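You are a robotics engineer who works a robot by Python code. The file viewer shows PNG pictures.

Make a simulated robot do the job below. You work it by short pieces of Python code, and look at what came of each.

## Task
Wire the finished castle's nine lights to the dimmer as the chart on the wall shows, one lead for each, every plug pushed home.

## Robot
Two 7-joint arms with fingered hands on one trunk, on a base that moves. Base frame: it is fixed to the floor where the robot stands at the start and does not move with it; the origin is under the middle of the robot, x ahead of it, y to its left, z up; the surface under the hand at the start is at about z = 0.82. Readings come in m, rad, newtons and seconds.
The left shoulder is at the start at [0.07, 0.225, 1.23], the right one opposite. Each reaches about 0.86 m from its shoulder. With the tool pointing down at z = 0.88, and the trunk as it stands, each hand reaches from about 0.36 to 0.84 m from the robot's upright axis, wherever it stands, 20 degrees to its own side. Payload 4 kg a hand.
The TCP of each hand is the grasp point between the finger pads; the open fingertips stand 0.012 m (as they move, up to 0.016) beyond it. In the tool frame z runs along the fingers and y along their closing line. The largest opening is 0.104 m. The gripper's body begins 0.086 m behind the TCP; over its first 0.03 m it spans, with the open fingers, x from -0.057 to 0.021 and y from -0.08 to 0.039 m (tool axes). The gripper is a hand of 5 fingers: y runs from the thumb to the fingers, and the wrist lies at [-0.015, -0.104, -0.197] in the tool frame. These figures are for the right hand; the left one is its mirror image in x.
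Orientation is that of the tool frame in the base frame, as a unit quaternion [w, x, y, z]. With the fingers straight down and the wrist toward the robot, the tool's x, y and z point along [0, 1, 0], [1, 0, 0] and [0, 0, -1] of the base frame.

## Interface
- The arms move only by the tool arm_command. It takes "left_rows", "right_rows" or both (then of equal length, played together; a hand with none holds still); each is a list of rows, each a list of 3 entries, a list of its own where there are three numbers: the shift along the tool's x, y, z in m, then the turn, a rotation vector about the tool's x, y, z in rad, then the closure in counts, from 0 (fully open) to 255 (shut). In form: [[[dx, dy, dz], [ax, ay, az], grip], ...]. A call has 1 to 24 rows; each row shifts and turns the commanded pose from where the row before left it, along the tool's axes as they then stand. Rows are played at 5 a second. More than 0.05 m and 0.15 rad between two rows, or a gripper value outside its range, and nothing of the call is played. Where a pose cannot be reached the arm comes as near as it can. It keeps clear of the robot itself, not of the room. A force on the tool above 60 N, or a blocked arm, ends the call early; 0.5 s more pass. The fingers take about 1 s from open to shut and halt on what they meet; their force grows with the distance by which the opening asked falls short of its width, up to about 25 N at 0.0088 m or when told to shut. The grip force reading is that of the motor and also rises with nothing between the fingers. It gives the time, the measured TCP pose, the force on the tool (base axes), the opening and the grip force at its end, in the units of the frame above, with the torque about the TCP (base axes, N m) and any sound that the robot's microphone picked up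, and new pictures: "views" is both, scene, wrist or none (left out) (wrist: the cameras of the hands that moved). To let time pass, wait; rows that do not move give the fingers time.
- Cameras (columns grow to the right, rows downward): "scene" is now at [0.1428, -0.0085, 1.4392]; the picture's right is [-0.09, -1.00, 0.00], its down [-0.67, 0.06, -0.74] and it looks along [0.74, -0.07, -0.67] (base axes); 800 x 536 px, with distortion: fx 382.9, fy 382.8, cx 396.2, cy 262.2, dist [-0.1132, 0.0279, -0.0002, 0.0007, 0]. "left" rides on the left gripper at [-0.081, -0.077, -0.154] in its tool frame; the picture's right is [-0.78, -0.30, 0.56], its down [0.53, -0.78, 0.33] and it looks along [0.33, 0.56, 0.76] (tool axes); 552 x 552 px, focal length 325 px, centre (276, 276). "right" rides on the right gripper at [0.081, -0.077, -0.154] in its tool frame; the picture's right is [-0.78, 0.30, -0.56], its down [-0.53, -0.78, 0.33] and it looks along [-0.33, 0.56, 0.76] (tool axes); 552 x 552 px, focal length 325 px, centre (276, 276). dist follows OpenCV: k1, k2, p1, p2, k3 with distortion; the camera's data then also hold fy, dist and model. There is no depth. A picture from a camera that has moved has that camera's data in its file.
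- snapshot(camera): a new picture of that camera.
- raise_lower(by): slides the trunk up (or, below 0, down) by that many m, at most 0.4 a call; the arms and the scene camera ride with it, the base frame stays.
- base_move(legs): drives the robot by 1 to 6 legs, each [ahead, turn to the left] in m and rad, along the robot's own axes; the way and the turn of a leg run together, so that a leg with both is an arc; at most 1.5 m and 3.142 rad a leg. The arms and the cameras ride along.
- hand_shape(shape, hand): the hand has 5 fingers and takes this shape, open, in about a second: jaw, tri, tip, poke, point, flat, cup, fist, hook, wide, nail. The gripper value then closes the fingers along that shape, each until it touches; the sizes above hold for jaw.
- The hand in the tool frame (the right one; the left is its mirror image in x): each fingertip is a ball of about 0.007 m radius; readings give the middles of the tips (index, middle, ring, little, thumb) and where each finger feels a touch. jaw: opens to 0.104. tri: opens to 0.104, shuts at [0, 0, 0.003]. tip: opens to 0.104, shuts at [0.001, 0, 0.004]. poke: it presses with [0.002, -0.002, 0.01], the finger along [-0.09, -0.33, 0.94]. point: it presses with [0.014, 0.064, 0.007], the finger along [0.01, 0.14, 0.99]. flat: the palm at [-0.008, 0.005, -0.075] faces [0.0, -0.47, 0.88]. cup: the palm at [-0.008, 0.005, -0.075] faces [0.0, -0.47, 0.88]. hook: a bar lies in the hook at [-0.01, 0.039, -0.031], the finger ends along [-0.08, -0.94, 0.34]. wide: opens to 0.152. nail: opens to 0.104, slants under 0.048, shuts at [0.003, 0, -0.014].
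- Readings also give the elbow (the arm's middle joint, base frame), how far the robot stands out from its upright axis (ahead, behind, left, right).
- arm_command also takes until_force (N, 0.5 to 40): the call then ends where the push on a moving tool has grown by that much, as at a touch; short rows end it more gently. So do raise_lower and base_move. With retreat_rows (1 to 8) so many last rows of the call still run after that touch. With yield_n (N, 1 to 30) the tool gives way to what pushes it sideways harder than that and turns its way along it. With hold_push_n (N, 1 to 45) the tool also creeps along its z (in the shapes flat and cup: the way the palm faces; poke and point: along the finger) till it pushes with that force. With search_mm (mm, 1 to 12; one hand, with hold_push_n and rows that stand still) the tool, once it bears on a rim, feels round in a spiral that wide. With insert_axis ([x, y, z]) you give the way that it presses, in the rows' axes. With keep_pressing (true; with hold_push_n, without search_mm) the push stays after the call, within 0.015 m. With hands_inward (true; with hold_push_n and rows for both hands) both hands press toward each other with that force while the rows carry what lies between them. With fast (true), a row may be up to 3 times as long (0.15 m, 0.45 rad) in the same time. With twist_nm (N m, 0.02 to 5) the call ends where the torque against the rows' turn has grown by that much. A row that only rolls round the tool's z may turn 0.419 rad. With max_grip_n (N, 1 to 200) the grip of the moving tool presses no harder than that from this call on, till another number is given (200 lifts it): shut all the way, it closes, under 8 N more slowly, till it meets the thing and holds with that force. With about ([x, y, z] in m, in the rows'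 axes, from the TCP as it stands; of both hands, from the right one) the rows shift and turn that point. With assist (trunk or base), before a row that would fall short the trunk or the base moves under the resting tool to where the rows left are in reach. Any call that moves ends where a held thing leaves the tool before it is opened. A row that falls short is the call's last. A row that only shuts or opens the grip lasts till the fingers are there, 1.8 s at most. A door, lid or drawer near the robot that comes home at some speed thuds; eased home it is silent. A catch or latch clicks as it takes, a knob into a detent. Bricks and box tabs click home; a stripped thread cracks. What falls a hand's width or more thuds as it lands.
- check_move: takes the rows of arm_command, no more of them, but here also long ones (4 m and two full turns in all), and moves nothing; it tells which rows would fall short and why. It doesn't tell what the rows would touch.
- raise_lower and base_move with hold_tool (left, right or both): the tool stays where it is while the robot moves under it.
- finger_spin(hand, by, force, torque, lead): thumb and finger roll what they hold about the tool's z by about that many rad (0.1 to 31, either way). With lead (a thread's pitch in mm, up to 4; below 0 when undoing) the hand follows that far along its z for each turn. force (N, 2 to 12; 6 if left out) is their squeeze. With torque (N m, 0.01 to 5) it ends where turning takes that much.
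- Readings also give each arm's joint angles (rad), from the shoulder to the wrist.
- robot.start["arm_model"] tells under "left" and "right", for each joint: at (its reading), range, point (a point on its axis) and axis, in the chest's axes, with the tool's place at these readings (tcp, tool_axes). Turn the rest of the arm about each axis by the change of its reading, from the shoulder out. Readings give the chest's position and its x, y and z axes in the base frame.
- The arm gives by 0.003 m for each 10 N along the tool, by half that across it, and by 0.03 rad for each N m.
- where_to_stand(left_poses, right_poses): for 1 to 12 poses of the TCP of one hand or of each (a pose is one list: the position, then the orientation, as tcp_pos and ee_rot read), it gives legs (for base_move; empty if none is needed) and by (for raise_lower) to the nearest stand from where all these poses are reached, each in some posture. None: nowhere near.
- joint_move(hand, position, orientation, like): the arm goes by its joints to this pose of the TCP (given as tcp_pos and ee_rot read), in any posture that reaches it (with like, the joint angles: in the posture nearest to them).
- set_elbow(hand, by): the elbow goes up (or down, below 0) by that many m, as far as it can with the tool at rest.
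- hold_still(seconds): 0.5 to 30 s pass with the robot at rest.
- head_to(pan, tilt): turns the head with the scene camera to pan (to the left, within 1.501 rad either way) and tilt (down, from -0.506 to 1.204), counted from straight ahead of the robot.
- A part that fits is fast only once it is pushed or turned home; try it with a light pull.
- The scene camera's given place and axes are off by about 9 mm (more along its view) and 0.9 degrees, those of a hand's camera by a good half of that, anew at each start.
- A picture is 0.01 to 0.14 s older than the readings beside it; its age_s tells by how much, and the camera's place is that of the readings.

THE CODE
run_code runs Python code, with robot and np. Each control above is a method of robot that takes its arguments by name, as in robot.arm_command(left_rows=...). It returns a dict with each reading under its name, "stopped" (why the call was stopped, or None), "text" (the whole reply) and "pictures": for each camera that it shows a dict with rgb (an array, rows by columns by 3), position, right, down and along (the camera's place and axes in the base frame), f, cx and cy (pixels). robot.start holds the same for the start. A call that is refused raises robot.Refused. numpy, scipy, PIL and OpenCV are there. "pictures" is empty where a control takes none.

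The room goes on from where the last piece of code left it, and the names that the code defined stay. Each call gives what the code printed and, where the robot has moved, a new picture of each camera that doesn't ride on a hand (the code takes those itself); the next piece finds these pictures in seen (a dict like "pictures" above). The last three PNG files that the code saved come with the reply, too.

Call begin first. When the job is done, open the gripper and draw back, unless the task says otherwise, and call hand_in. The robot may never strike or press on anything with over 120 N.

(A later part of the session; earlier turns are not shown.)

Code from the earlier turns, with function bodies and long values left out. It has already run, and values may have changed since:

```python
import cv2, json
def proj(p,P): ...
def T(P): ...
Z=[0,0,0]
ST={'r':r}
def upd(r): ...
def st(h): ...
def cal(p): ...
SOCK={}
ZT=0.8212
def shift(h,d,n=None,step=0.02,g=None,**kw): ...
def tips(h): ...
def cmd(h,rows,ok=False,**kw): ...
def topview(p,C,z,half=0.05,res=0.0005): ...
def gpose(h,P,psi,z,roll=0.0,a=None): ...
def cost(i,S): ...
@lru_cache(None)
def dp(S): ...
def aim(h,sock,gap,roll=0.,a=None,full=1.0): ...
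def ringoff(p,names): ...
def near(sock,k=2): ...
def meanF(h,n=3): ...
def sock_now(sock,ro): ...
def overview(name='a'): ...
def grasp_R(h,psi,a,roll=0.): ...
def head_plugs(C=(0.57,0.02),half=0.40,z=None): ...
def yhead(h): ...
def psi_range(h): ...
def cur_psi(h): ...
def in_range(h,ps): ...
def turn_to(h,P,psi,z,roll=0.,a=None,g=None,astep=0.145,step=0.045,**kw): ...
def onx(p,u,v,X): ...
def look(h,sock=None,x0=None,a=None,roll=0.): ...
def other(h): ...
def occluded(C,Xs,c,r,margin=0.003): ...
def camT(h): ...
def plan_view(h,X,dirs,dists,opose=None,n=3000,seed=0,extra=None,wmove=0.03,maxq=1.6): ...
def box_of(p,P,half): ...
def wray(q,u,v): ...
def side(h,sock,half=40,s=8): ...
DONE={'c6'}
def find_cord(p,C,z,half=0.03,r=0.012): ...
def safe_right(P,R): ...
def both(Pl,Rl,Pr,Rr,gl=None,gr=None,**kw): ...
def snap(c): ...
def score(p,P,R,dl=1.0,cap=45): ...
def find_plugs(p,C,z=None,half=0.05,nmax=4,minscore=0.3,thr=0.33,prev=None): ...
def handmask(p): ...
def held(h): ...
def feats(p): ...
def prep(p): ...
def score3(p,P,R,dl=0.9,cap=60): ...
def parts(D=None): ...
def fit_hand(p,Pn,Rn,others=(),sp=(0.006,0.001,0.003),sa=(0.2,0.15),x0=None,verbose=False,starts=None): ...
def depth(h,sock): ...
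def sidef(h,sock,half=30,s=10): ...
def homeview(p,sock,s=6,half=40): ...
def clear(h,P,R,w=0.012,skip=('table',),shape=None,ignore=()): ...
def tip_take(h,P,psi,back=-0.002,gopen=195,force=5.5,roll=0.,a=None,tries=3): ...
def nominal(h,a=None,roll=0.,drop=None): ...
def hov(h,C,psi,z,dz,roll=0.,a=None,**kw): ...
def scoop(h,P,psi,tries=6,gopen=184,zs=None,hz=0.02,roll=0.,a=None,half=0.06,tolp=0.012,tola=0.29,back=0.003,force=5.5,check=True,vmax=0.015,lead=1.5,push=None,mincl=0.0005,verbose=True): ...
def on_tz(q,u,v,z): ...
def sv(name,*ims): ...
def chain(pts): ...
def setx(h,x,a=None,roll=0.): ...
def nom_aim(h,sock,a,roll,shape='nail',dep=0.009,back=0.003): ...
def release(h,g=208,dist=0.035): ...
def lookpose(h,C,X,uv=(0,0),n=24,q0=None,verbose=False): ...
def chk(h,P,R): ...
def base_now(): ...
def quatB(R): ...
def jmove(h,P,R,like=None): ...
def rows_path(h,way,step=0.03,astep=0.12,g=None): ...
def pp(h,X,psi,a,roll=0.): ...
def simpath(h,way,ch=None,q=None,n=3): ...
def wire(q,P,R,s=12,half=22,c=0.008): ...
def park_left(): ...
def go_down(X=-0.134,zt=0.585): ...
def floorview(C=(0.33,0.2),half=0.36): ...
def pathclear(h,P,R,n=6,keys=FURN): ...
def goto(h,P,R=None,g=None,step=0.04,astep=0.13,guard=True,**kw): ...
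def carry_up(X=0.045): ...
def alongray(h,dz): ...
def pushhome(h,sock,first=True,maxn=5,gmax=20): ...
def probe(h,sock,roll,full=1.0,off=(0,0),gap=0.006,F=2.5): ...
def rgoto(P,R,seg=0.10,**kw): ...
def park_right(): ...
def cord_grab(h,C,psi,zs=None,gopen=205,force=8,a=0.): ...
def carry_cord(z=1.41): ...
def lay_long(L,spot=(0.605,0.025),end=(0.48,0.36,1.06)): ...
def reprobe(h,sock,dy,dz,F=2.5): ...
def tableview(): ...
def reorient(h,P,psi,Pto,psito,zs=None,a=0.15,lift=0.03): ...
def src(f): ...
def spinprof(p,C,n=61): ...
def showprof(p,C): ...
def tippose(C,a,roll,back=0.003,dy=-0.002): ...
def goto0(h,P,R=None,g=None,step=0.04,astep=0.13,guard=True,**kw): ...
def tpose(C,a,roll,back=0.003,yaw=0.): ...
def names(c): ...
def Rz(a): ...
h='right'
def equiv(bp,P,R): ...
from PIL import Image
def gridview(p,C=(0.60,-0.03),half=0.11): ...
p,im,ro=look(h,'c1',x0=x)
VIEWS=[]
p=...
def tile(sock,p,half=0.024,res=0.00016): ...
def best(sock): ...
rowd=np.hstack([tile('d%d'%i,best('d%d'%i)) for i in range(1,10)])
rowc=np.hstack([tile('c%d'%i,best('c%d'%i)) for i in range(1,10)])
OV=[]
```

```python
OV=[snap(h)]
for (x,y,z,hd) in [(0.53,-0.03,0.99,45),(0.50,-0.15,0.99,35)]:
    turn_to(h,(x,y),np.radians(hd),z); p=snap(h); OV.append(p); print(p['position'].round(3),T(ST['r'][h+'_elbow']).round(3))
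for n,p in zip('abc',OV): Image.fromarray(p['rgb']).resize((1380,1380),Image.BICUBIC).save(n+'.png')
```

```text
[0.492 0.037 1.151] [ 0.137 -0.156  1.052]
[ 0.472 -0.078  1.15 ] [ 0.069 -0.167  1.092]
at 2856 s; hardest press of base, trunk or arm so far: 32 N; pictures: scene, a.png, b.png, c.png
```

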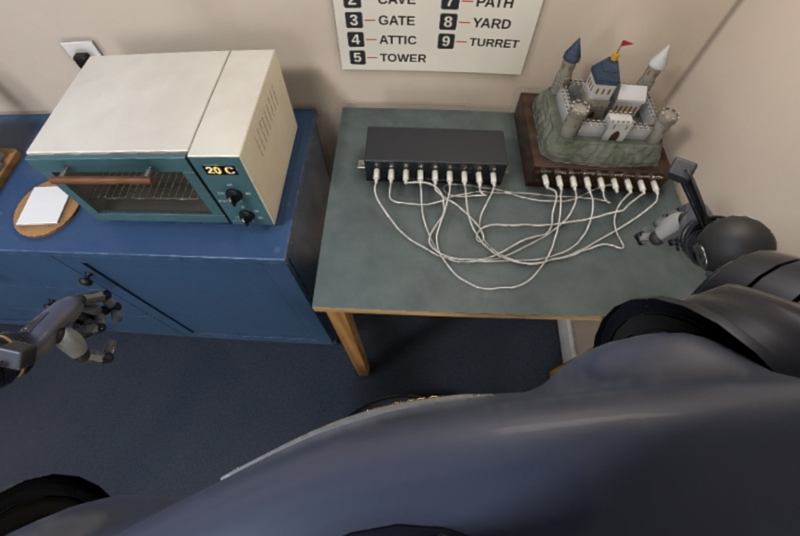

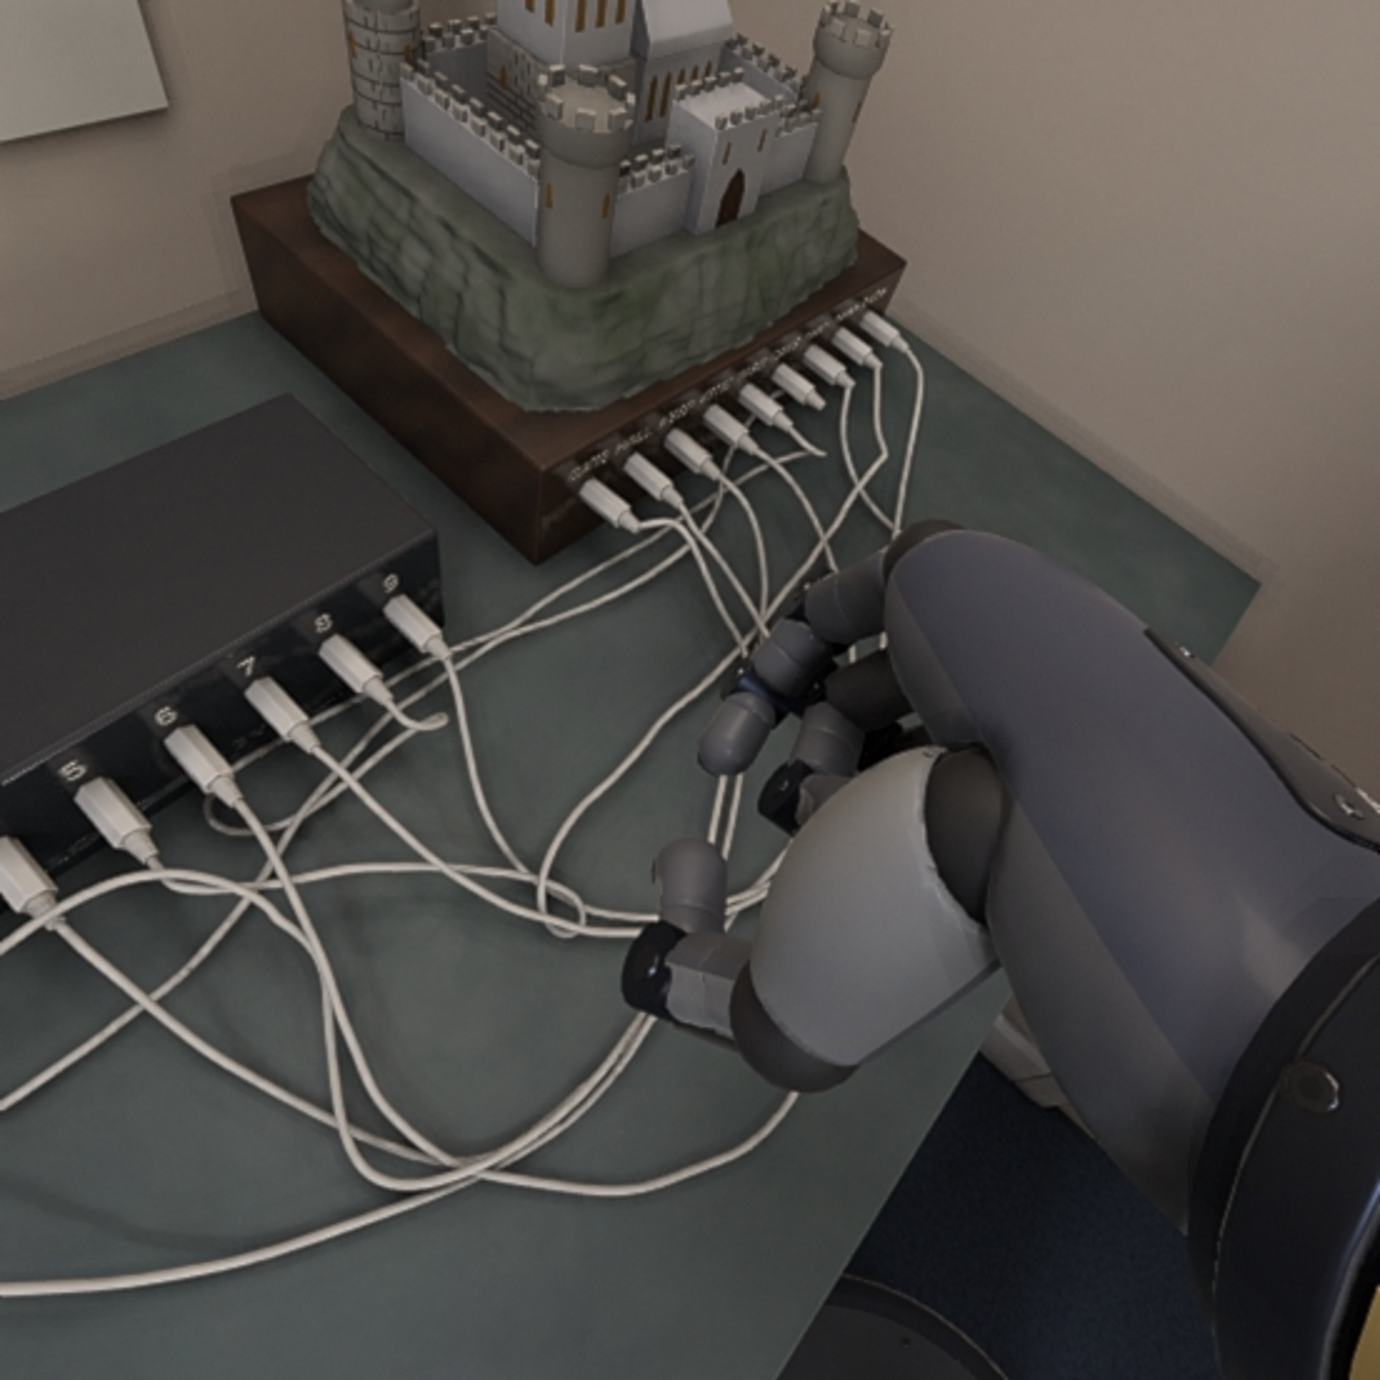

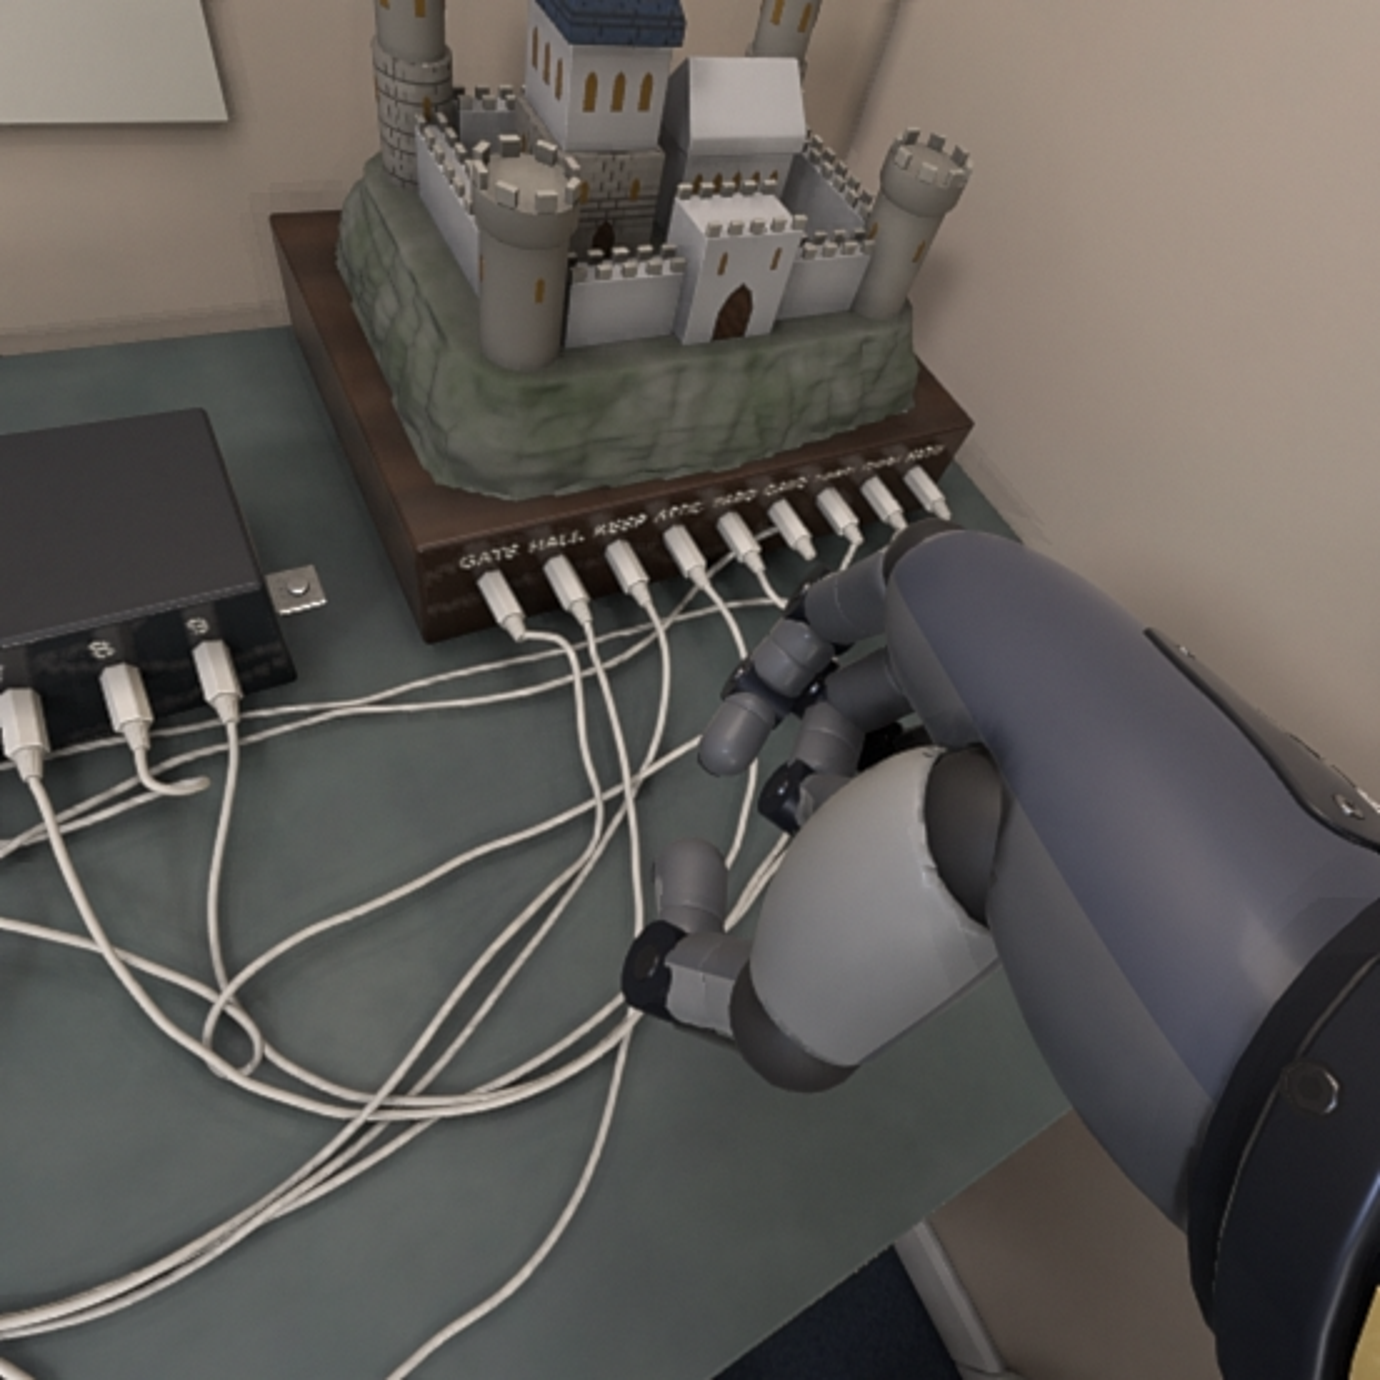

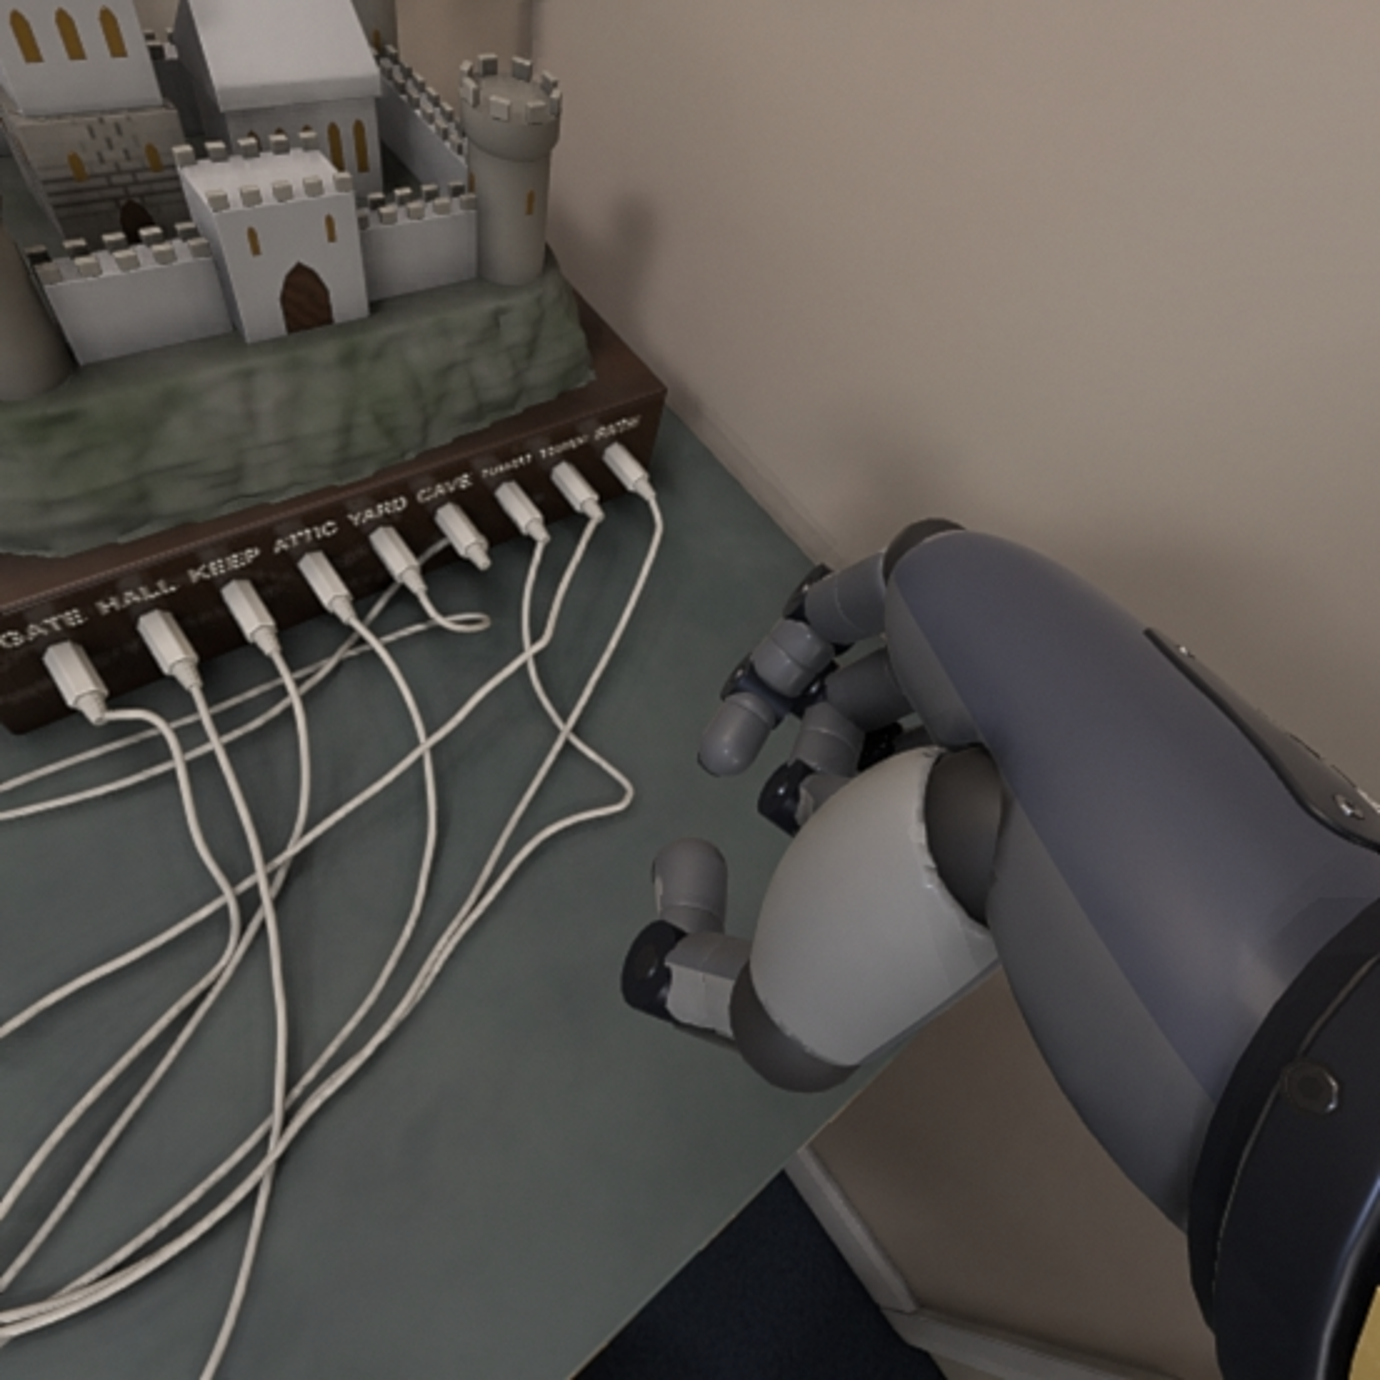

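```python
def crop(p,W,half=45,s=6):
    u,v=proj(p,np.array([W]))[0]; im=Image.fromarray(p['rgb']).crop((int(u-half),int(v-half),int(u+half),int(v+half))).resize((2*half*s,2*half*s),Image.LANCZOS); return np.array(im)
M1=(0.675,0.15,ZT+0.003); M2=(0.682,0.035,ZT+0.003); M3=(0.678,-0.12,ZT+0.003)
CU=[]
turn_to(h,(0.56,-0.06),np.radians(40),0.92)
for (x,y,z,hd,M) in [(0.615,-0.10,0.875,30,M3),(0.63,0.01,0.86,30,M2),(0.625,0.01,0.86,65,M2)]:
    Pg,Rg=gpose(h,(x,y),np.radians(hd),z,0.0,0.4); c=clear(h,Pg,Rg,0.02); print(c)
    if c[0]<0.012: continue
    turn_to(h,(x,y),np.radians(hd),z); p=snap(h); CU.append(p)
for n,p,M in zip('abc',CU,(M3,M2,M2)): Image.fromarray(crop(p,M,half=110,s=5)).save(n+'.png')
```

```text
(0.0315, 'c4', 15)
(0.0174, 'c1', 18)
(0.0193, 'c1', 19)
at 2861 s; hardest press of base, trunk or arm so far: 32 N; pictures: scene, a.png, b.png, c.png
```

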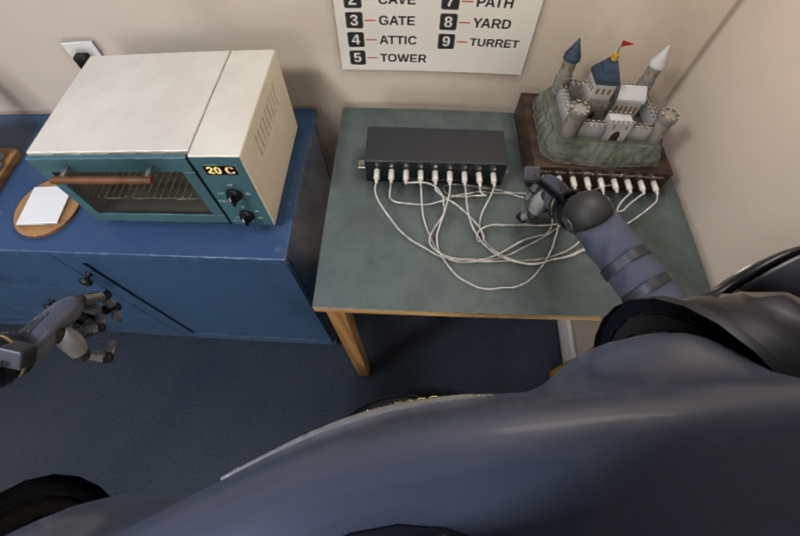

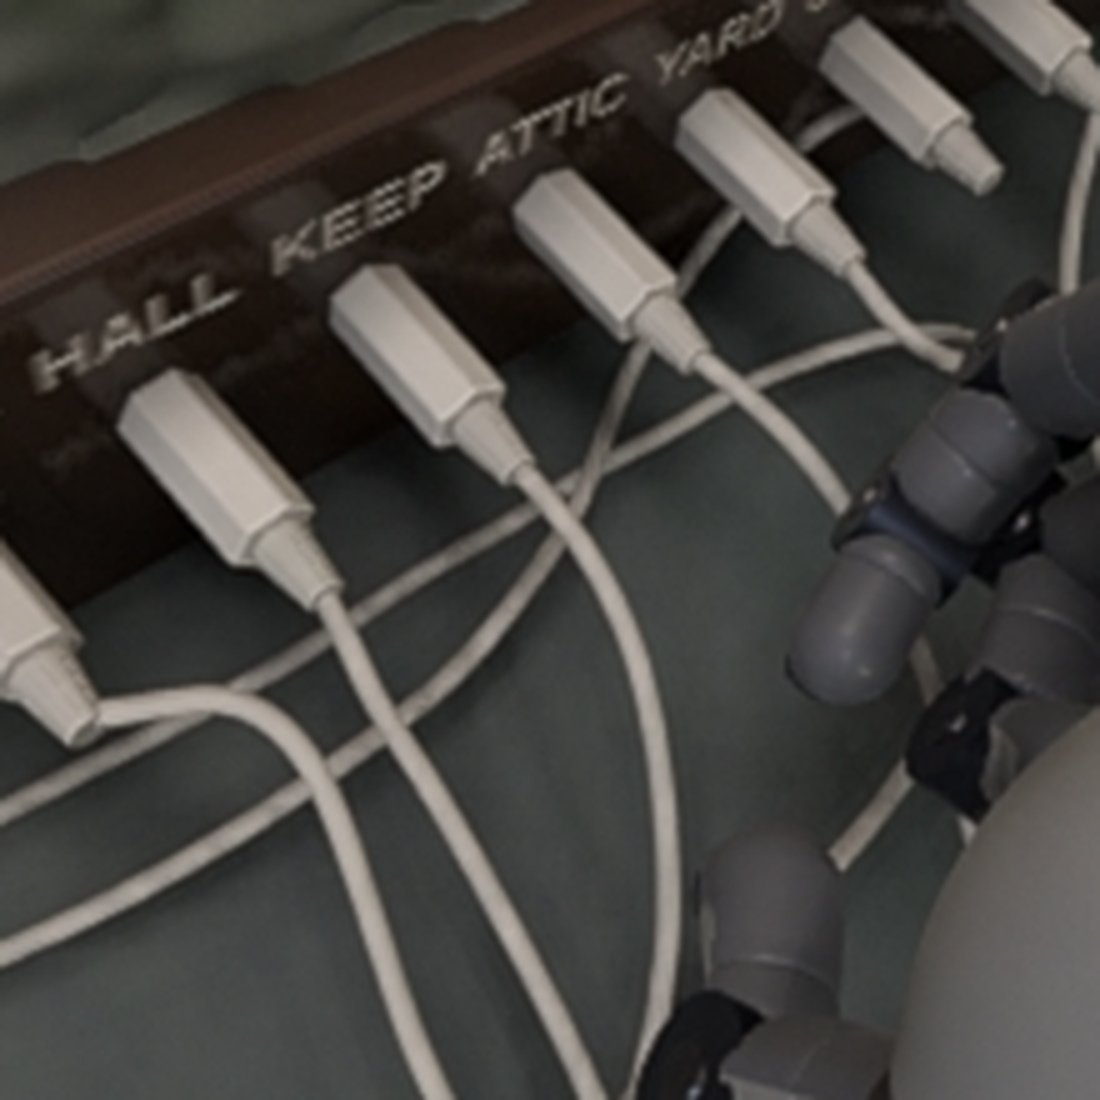

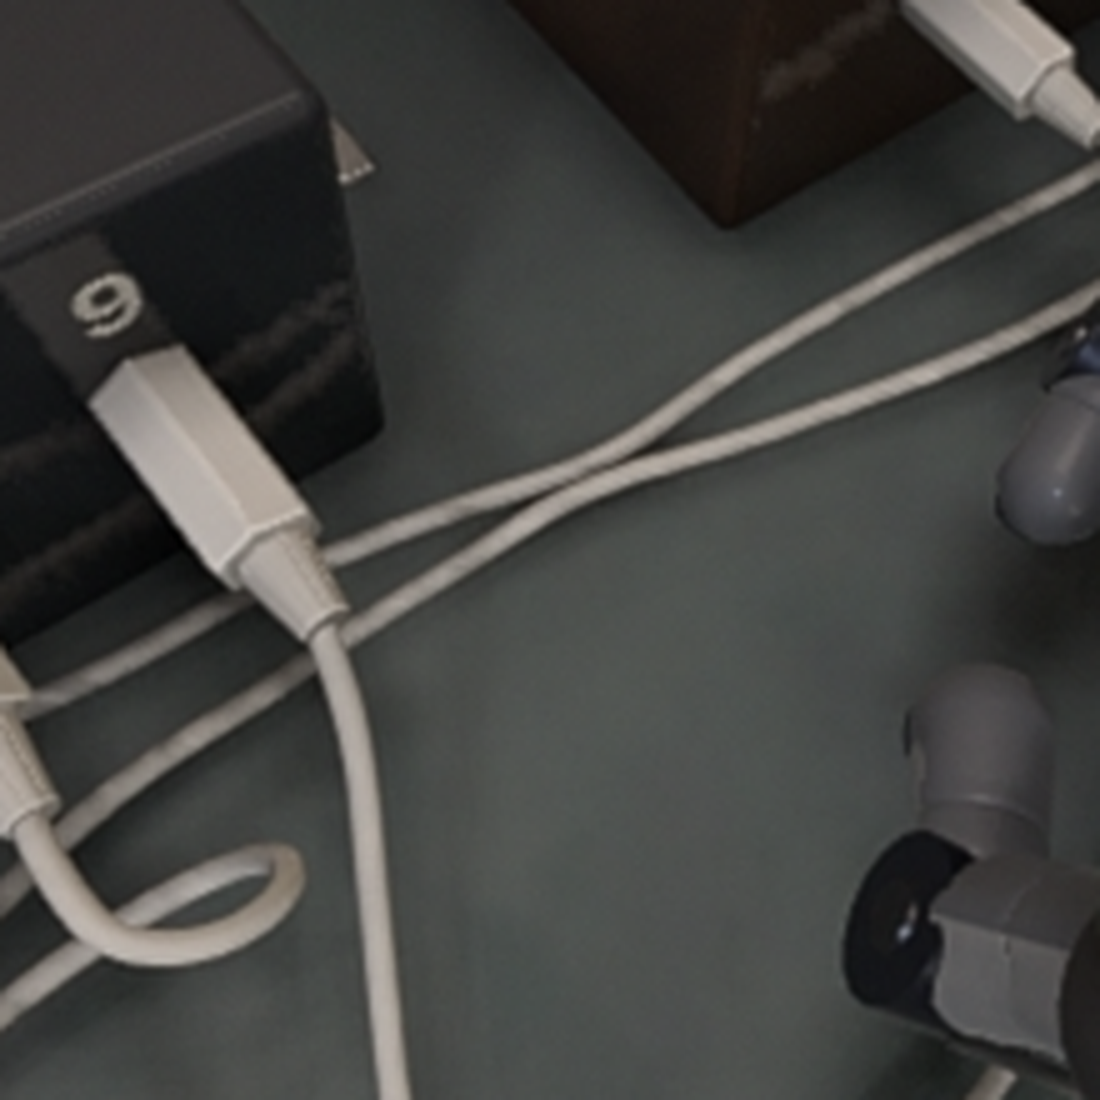

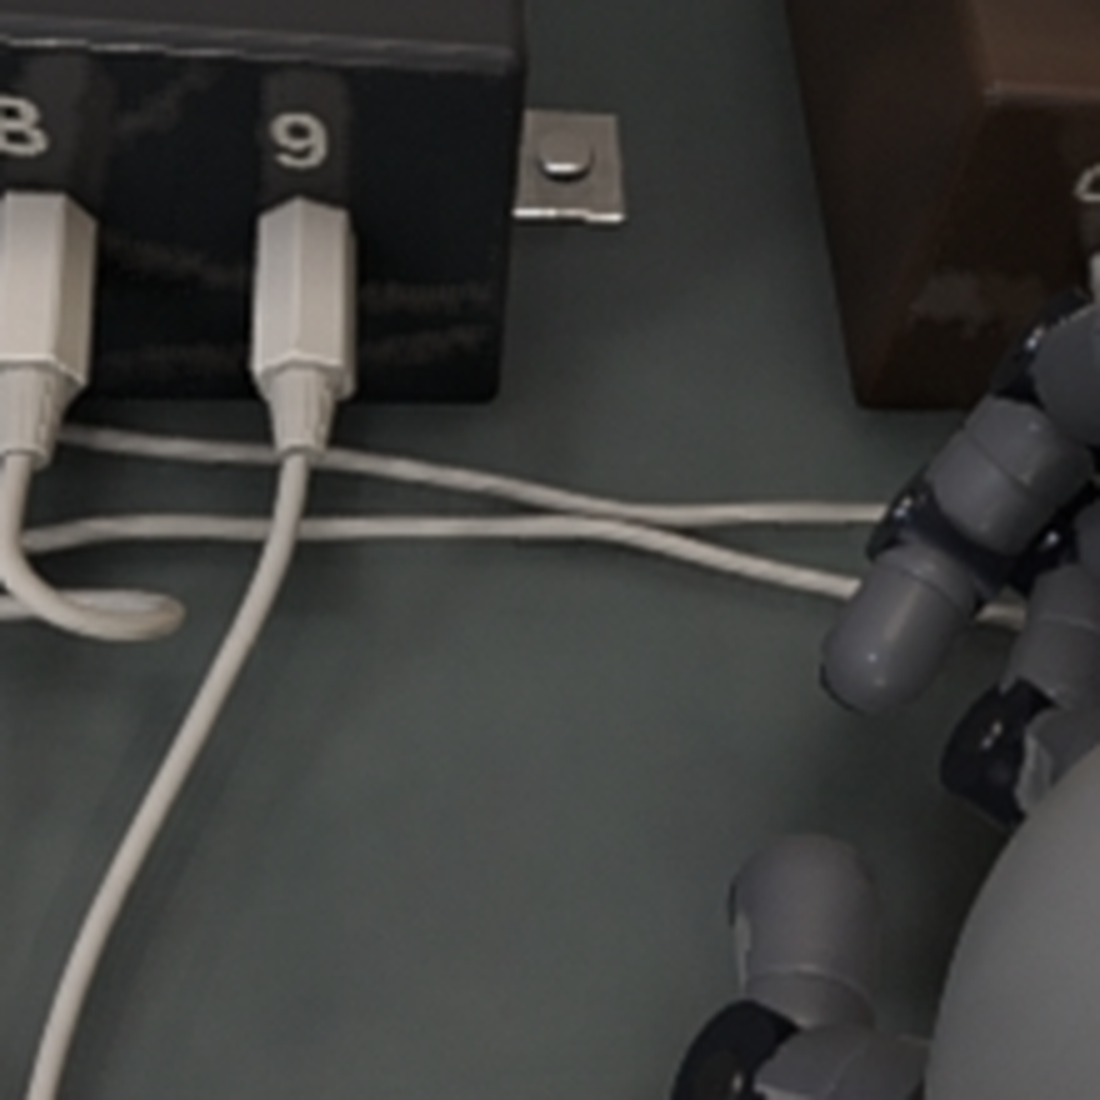

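```python
CU=[]
r=shift(h,[-0.03,0,0.03],n=2,ok=True)
for (x,y,z,hd,M) in [(0.50,-0.14,0.87,40,(0.555,-0.085,ZT)),(0.48,-0.03,0.87,45,(0.535,0.03,ZT)),(0.48,0.09,0.87,45,(0.535,0.15,ZT))]:
    Pg,Rg=gpose(h,(x,y),np.radians(hd),z,0.0,0.4); c=clear(h,Pg,Rg,0.02); t=chk(h,Pg,Rg)[:22]; print(c,t)
    if c[0]<0.012 or 'every' not in t: continue
    turn_to(h,(x,y),np.radians(hd),z); p=snap(h); CU.append((p,M))
for n,(p,M) in zip('abc',CU): Image.fromarray(crop(p,M,half=140,s=4)).save(n+'.png')
```

```text
(0.0625, 'apron', 0) every row is in reach

(0.0625, 'apron', 0) every row is in reach

(0.0625, 'apron', 0) every row is in reach
at 2866 s; hardest press of base, trunk or arm so far: 32 N; pictures: scene, a.png, b.png, c.png
```

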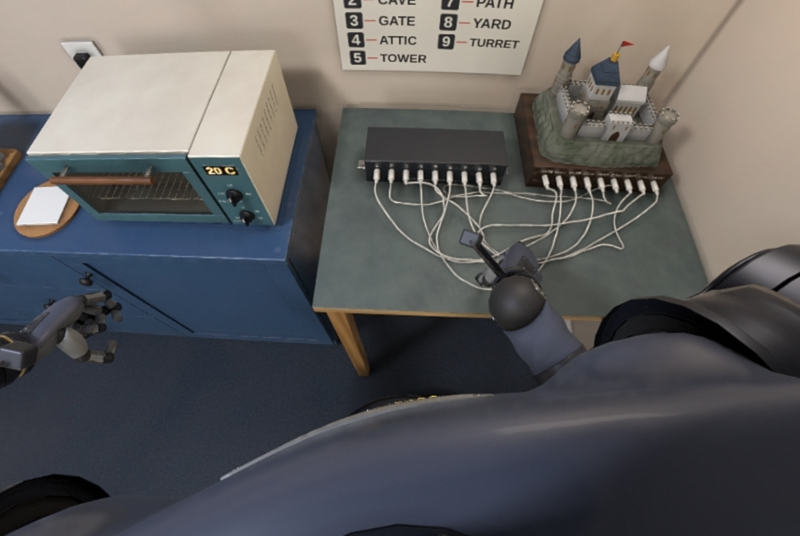

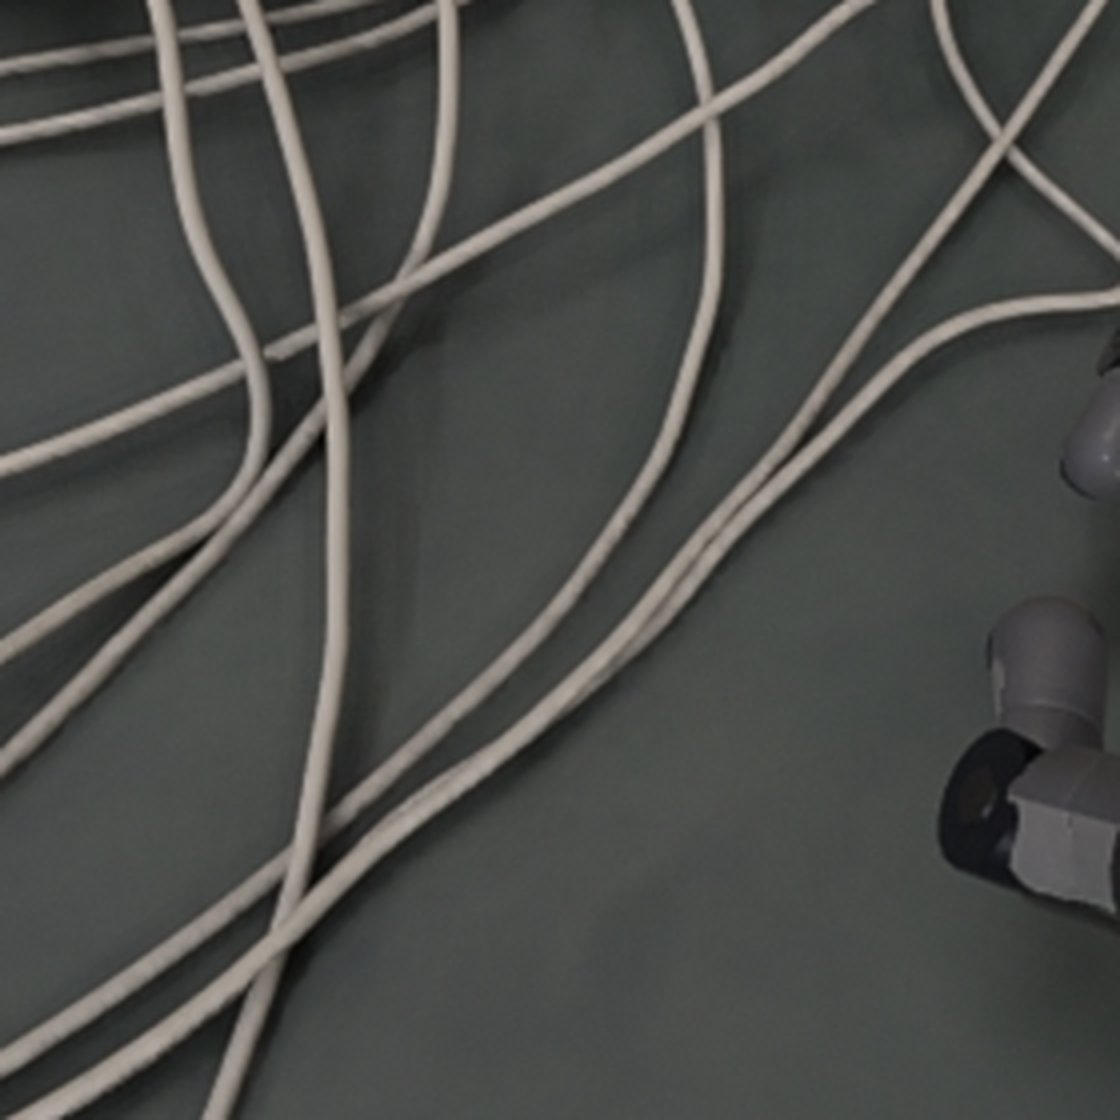

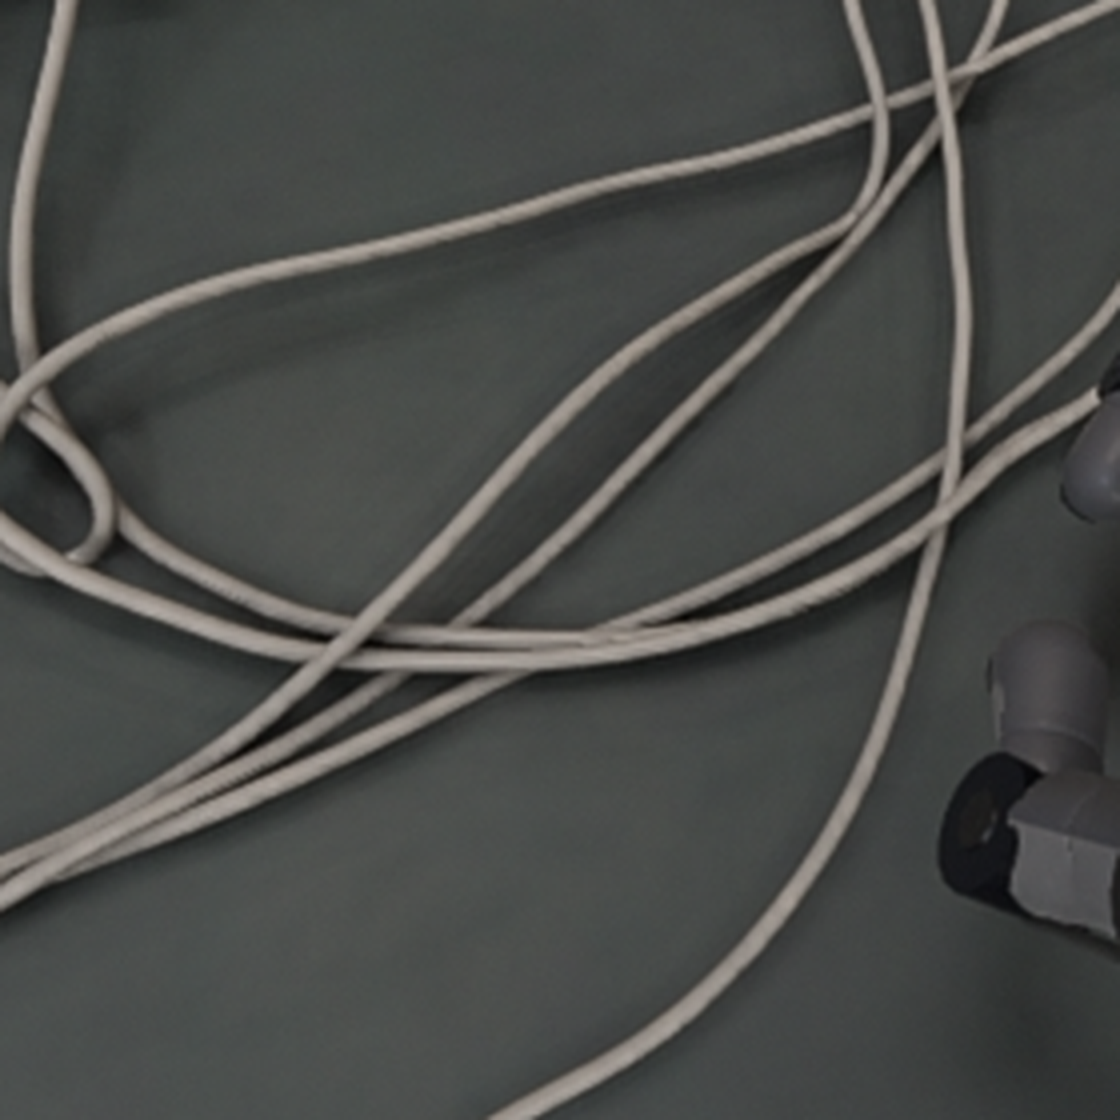

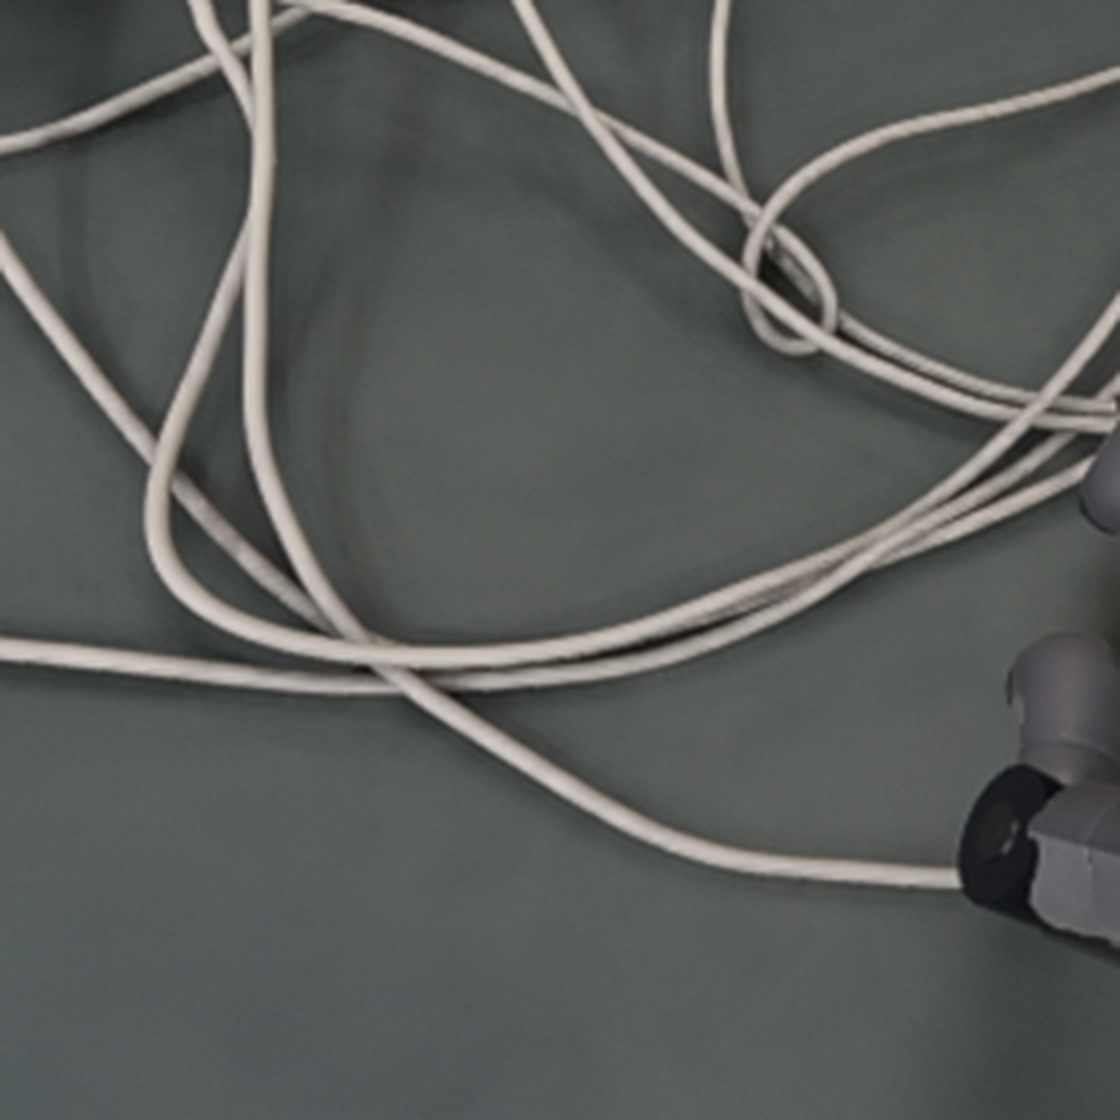

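```python
r=shift(h,[0,0,0.08],n=3,ok=True)
Pg,Rg=gpose(h,(0.40,-0.10),np.radians(35),1.02,0.0,0.4); print(chk(h,Pg,Rg)[:60])
turn_to(h,(0.40,-0.10),np.radians(35),1.02); st(h)
cmd(h,[[Z,Z,0]]*2,max_grip_n=200); cmd('left',[[Z,Z,0]]*2,max_grip_n=200); tips('right'); tips('left')
r=upd(robot.head_to(pan=-0.42,tilt=0.55)); im=r['pictures']['scene']['rgb']
Image.fromarray(im).resize((1600,1072),Image.BICUBIC).save('a.png')
```

```text
right hand would fall short: row 1 (row 1: joint 4 at its en
Traceback (most recent call last):
  File "code404", line 3, in <module>
    turn_to(h,(0.40,-0.10),np.radians(35),1.02); st(h)
    ~~~~~~~^^^^^^^^^^^^^^^^^^^^^^^^^^^^^^^^^^^^
  File "code52", line 32, in turn_to
    r=goto(h,*gpose(h,c,p0+(psi-p0)*s,c[2],roll,a),g=g,astep=astep,step=step,guard=(h=='right'),**kw)
  File "code148", line 9, in goto
    return goto0(h,P,R,g,step,astep,guard,**kw)
  File "code295", line 11, in goto0
    if wy<-0.35 or cy<-0.37 or cz<CZMIN or e>0.004 or (ey<-0.315 and d<0.05 and ang<0.2): raise Exception('guard: elbow %.3f wrist %.3f cam %.3f camz %.3f e %.4f'%(ey,wy,cy,cz,e))
                                                                                          ^^^^^^^^^^^^^^^^^^^^^^^^^^^^^^^^^^^^^^^^^^^^^^^^^^^^^^^^^^^^^^^^^^^^^^^^^^^^^^^^^^^^^^^^^
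Exception: guard: elbow -0.140 wrist -0.123 cam -0.027 camz 1.124 e 0.0529
at 2867 s; hardest press of base, trunk or arm so far: 32 N; pictures: scene
```

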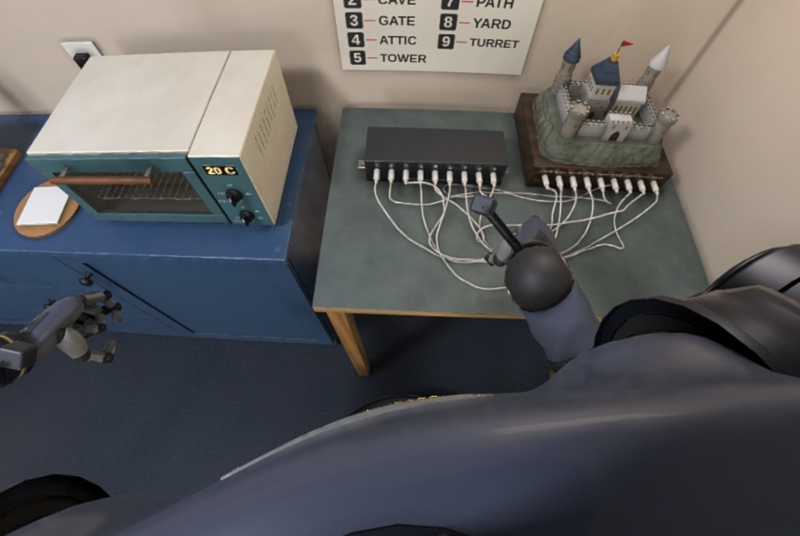

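```python
r=upd(robot.raise_lower(by=0.08)); print(r['stopped'])
cmd(h,[[Z,Z,0]]*2,max_grip_n=200); cmd('left',[[Z,Z,0]]*2,max_grip_n=200); tips('right'); tips('left')
r=upd(robot.base_move(legs=[[-0.16,0.0]])); print(r['stopped'], base_now()); st('right'); st('left')
r=upd(robot.head_to(pan=-0.35,tilt=0.55)); im=r['pictures']['scene']['rgb']
Image.fromarray(im).crop((200,60,700,460)).resize((1500,1200),Image.BICUBIC).save('a.png')
```

```text
None
right w 0.0981 gf 0.0 idx [0.0002 0.058  0.0019] th [-0.0003 -0.0594  0.0011] touch None F [ 0.8137 -0.684   0.    ]
left w 0.099 gf 0.1 idx [0.0001 0.0576 0.0028] th [-0.0002 -0.0594  0.0018] touch None F [-0.6387  0.2051 -0.2   ]
None [-0.0881  0.17    0.345 ]
right P [0.3316 0.039  1.0155] F [-0.1824 -0.1293  0.2   ] w 0.0981 gf 0.0 elb [-0.0468 -0.1266  1.0997] q [-0.476, 0.225, -0.155, 2.452, -0.449, -1.464, 1.471] t 2881.1
left P [0.1484 0.6437 1.0149] F [-0.0074 -0.6082  0.5   ] w 0.099 gf 0.1 elb [-0.2128  0.7177  1.3904] q [1.141, 1.628, -1.866, 2.009, 1.466, -0.199, 0.272] t 2881.1
at 2883 s; hardest press of base, trunk or arm so far: 32 N; pictures: scene, a.png
```

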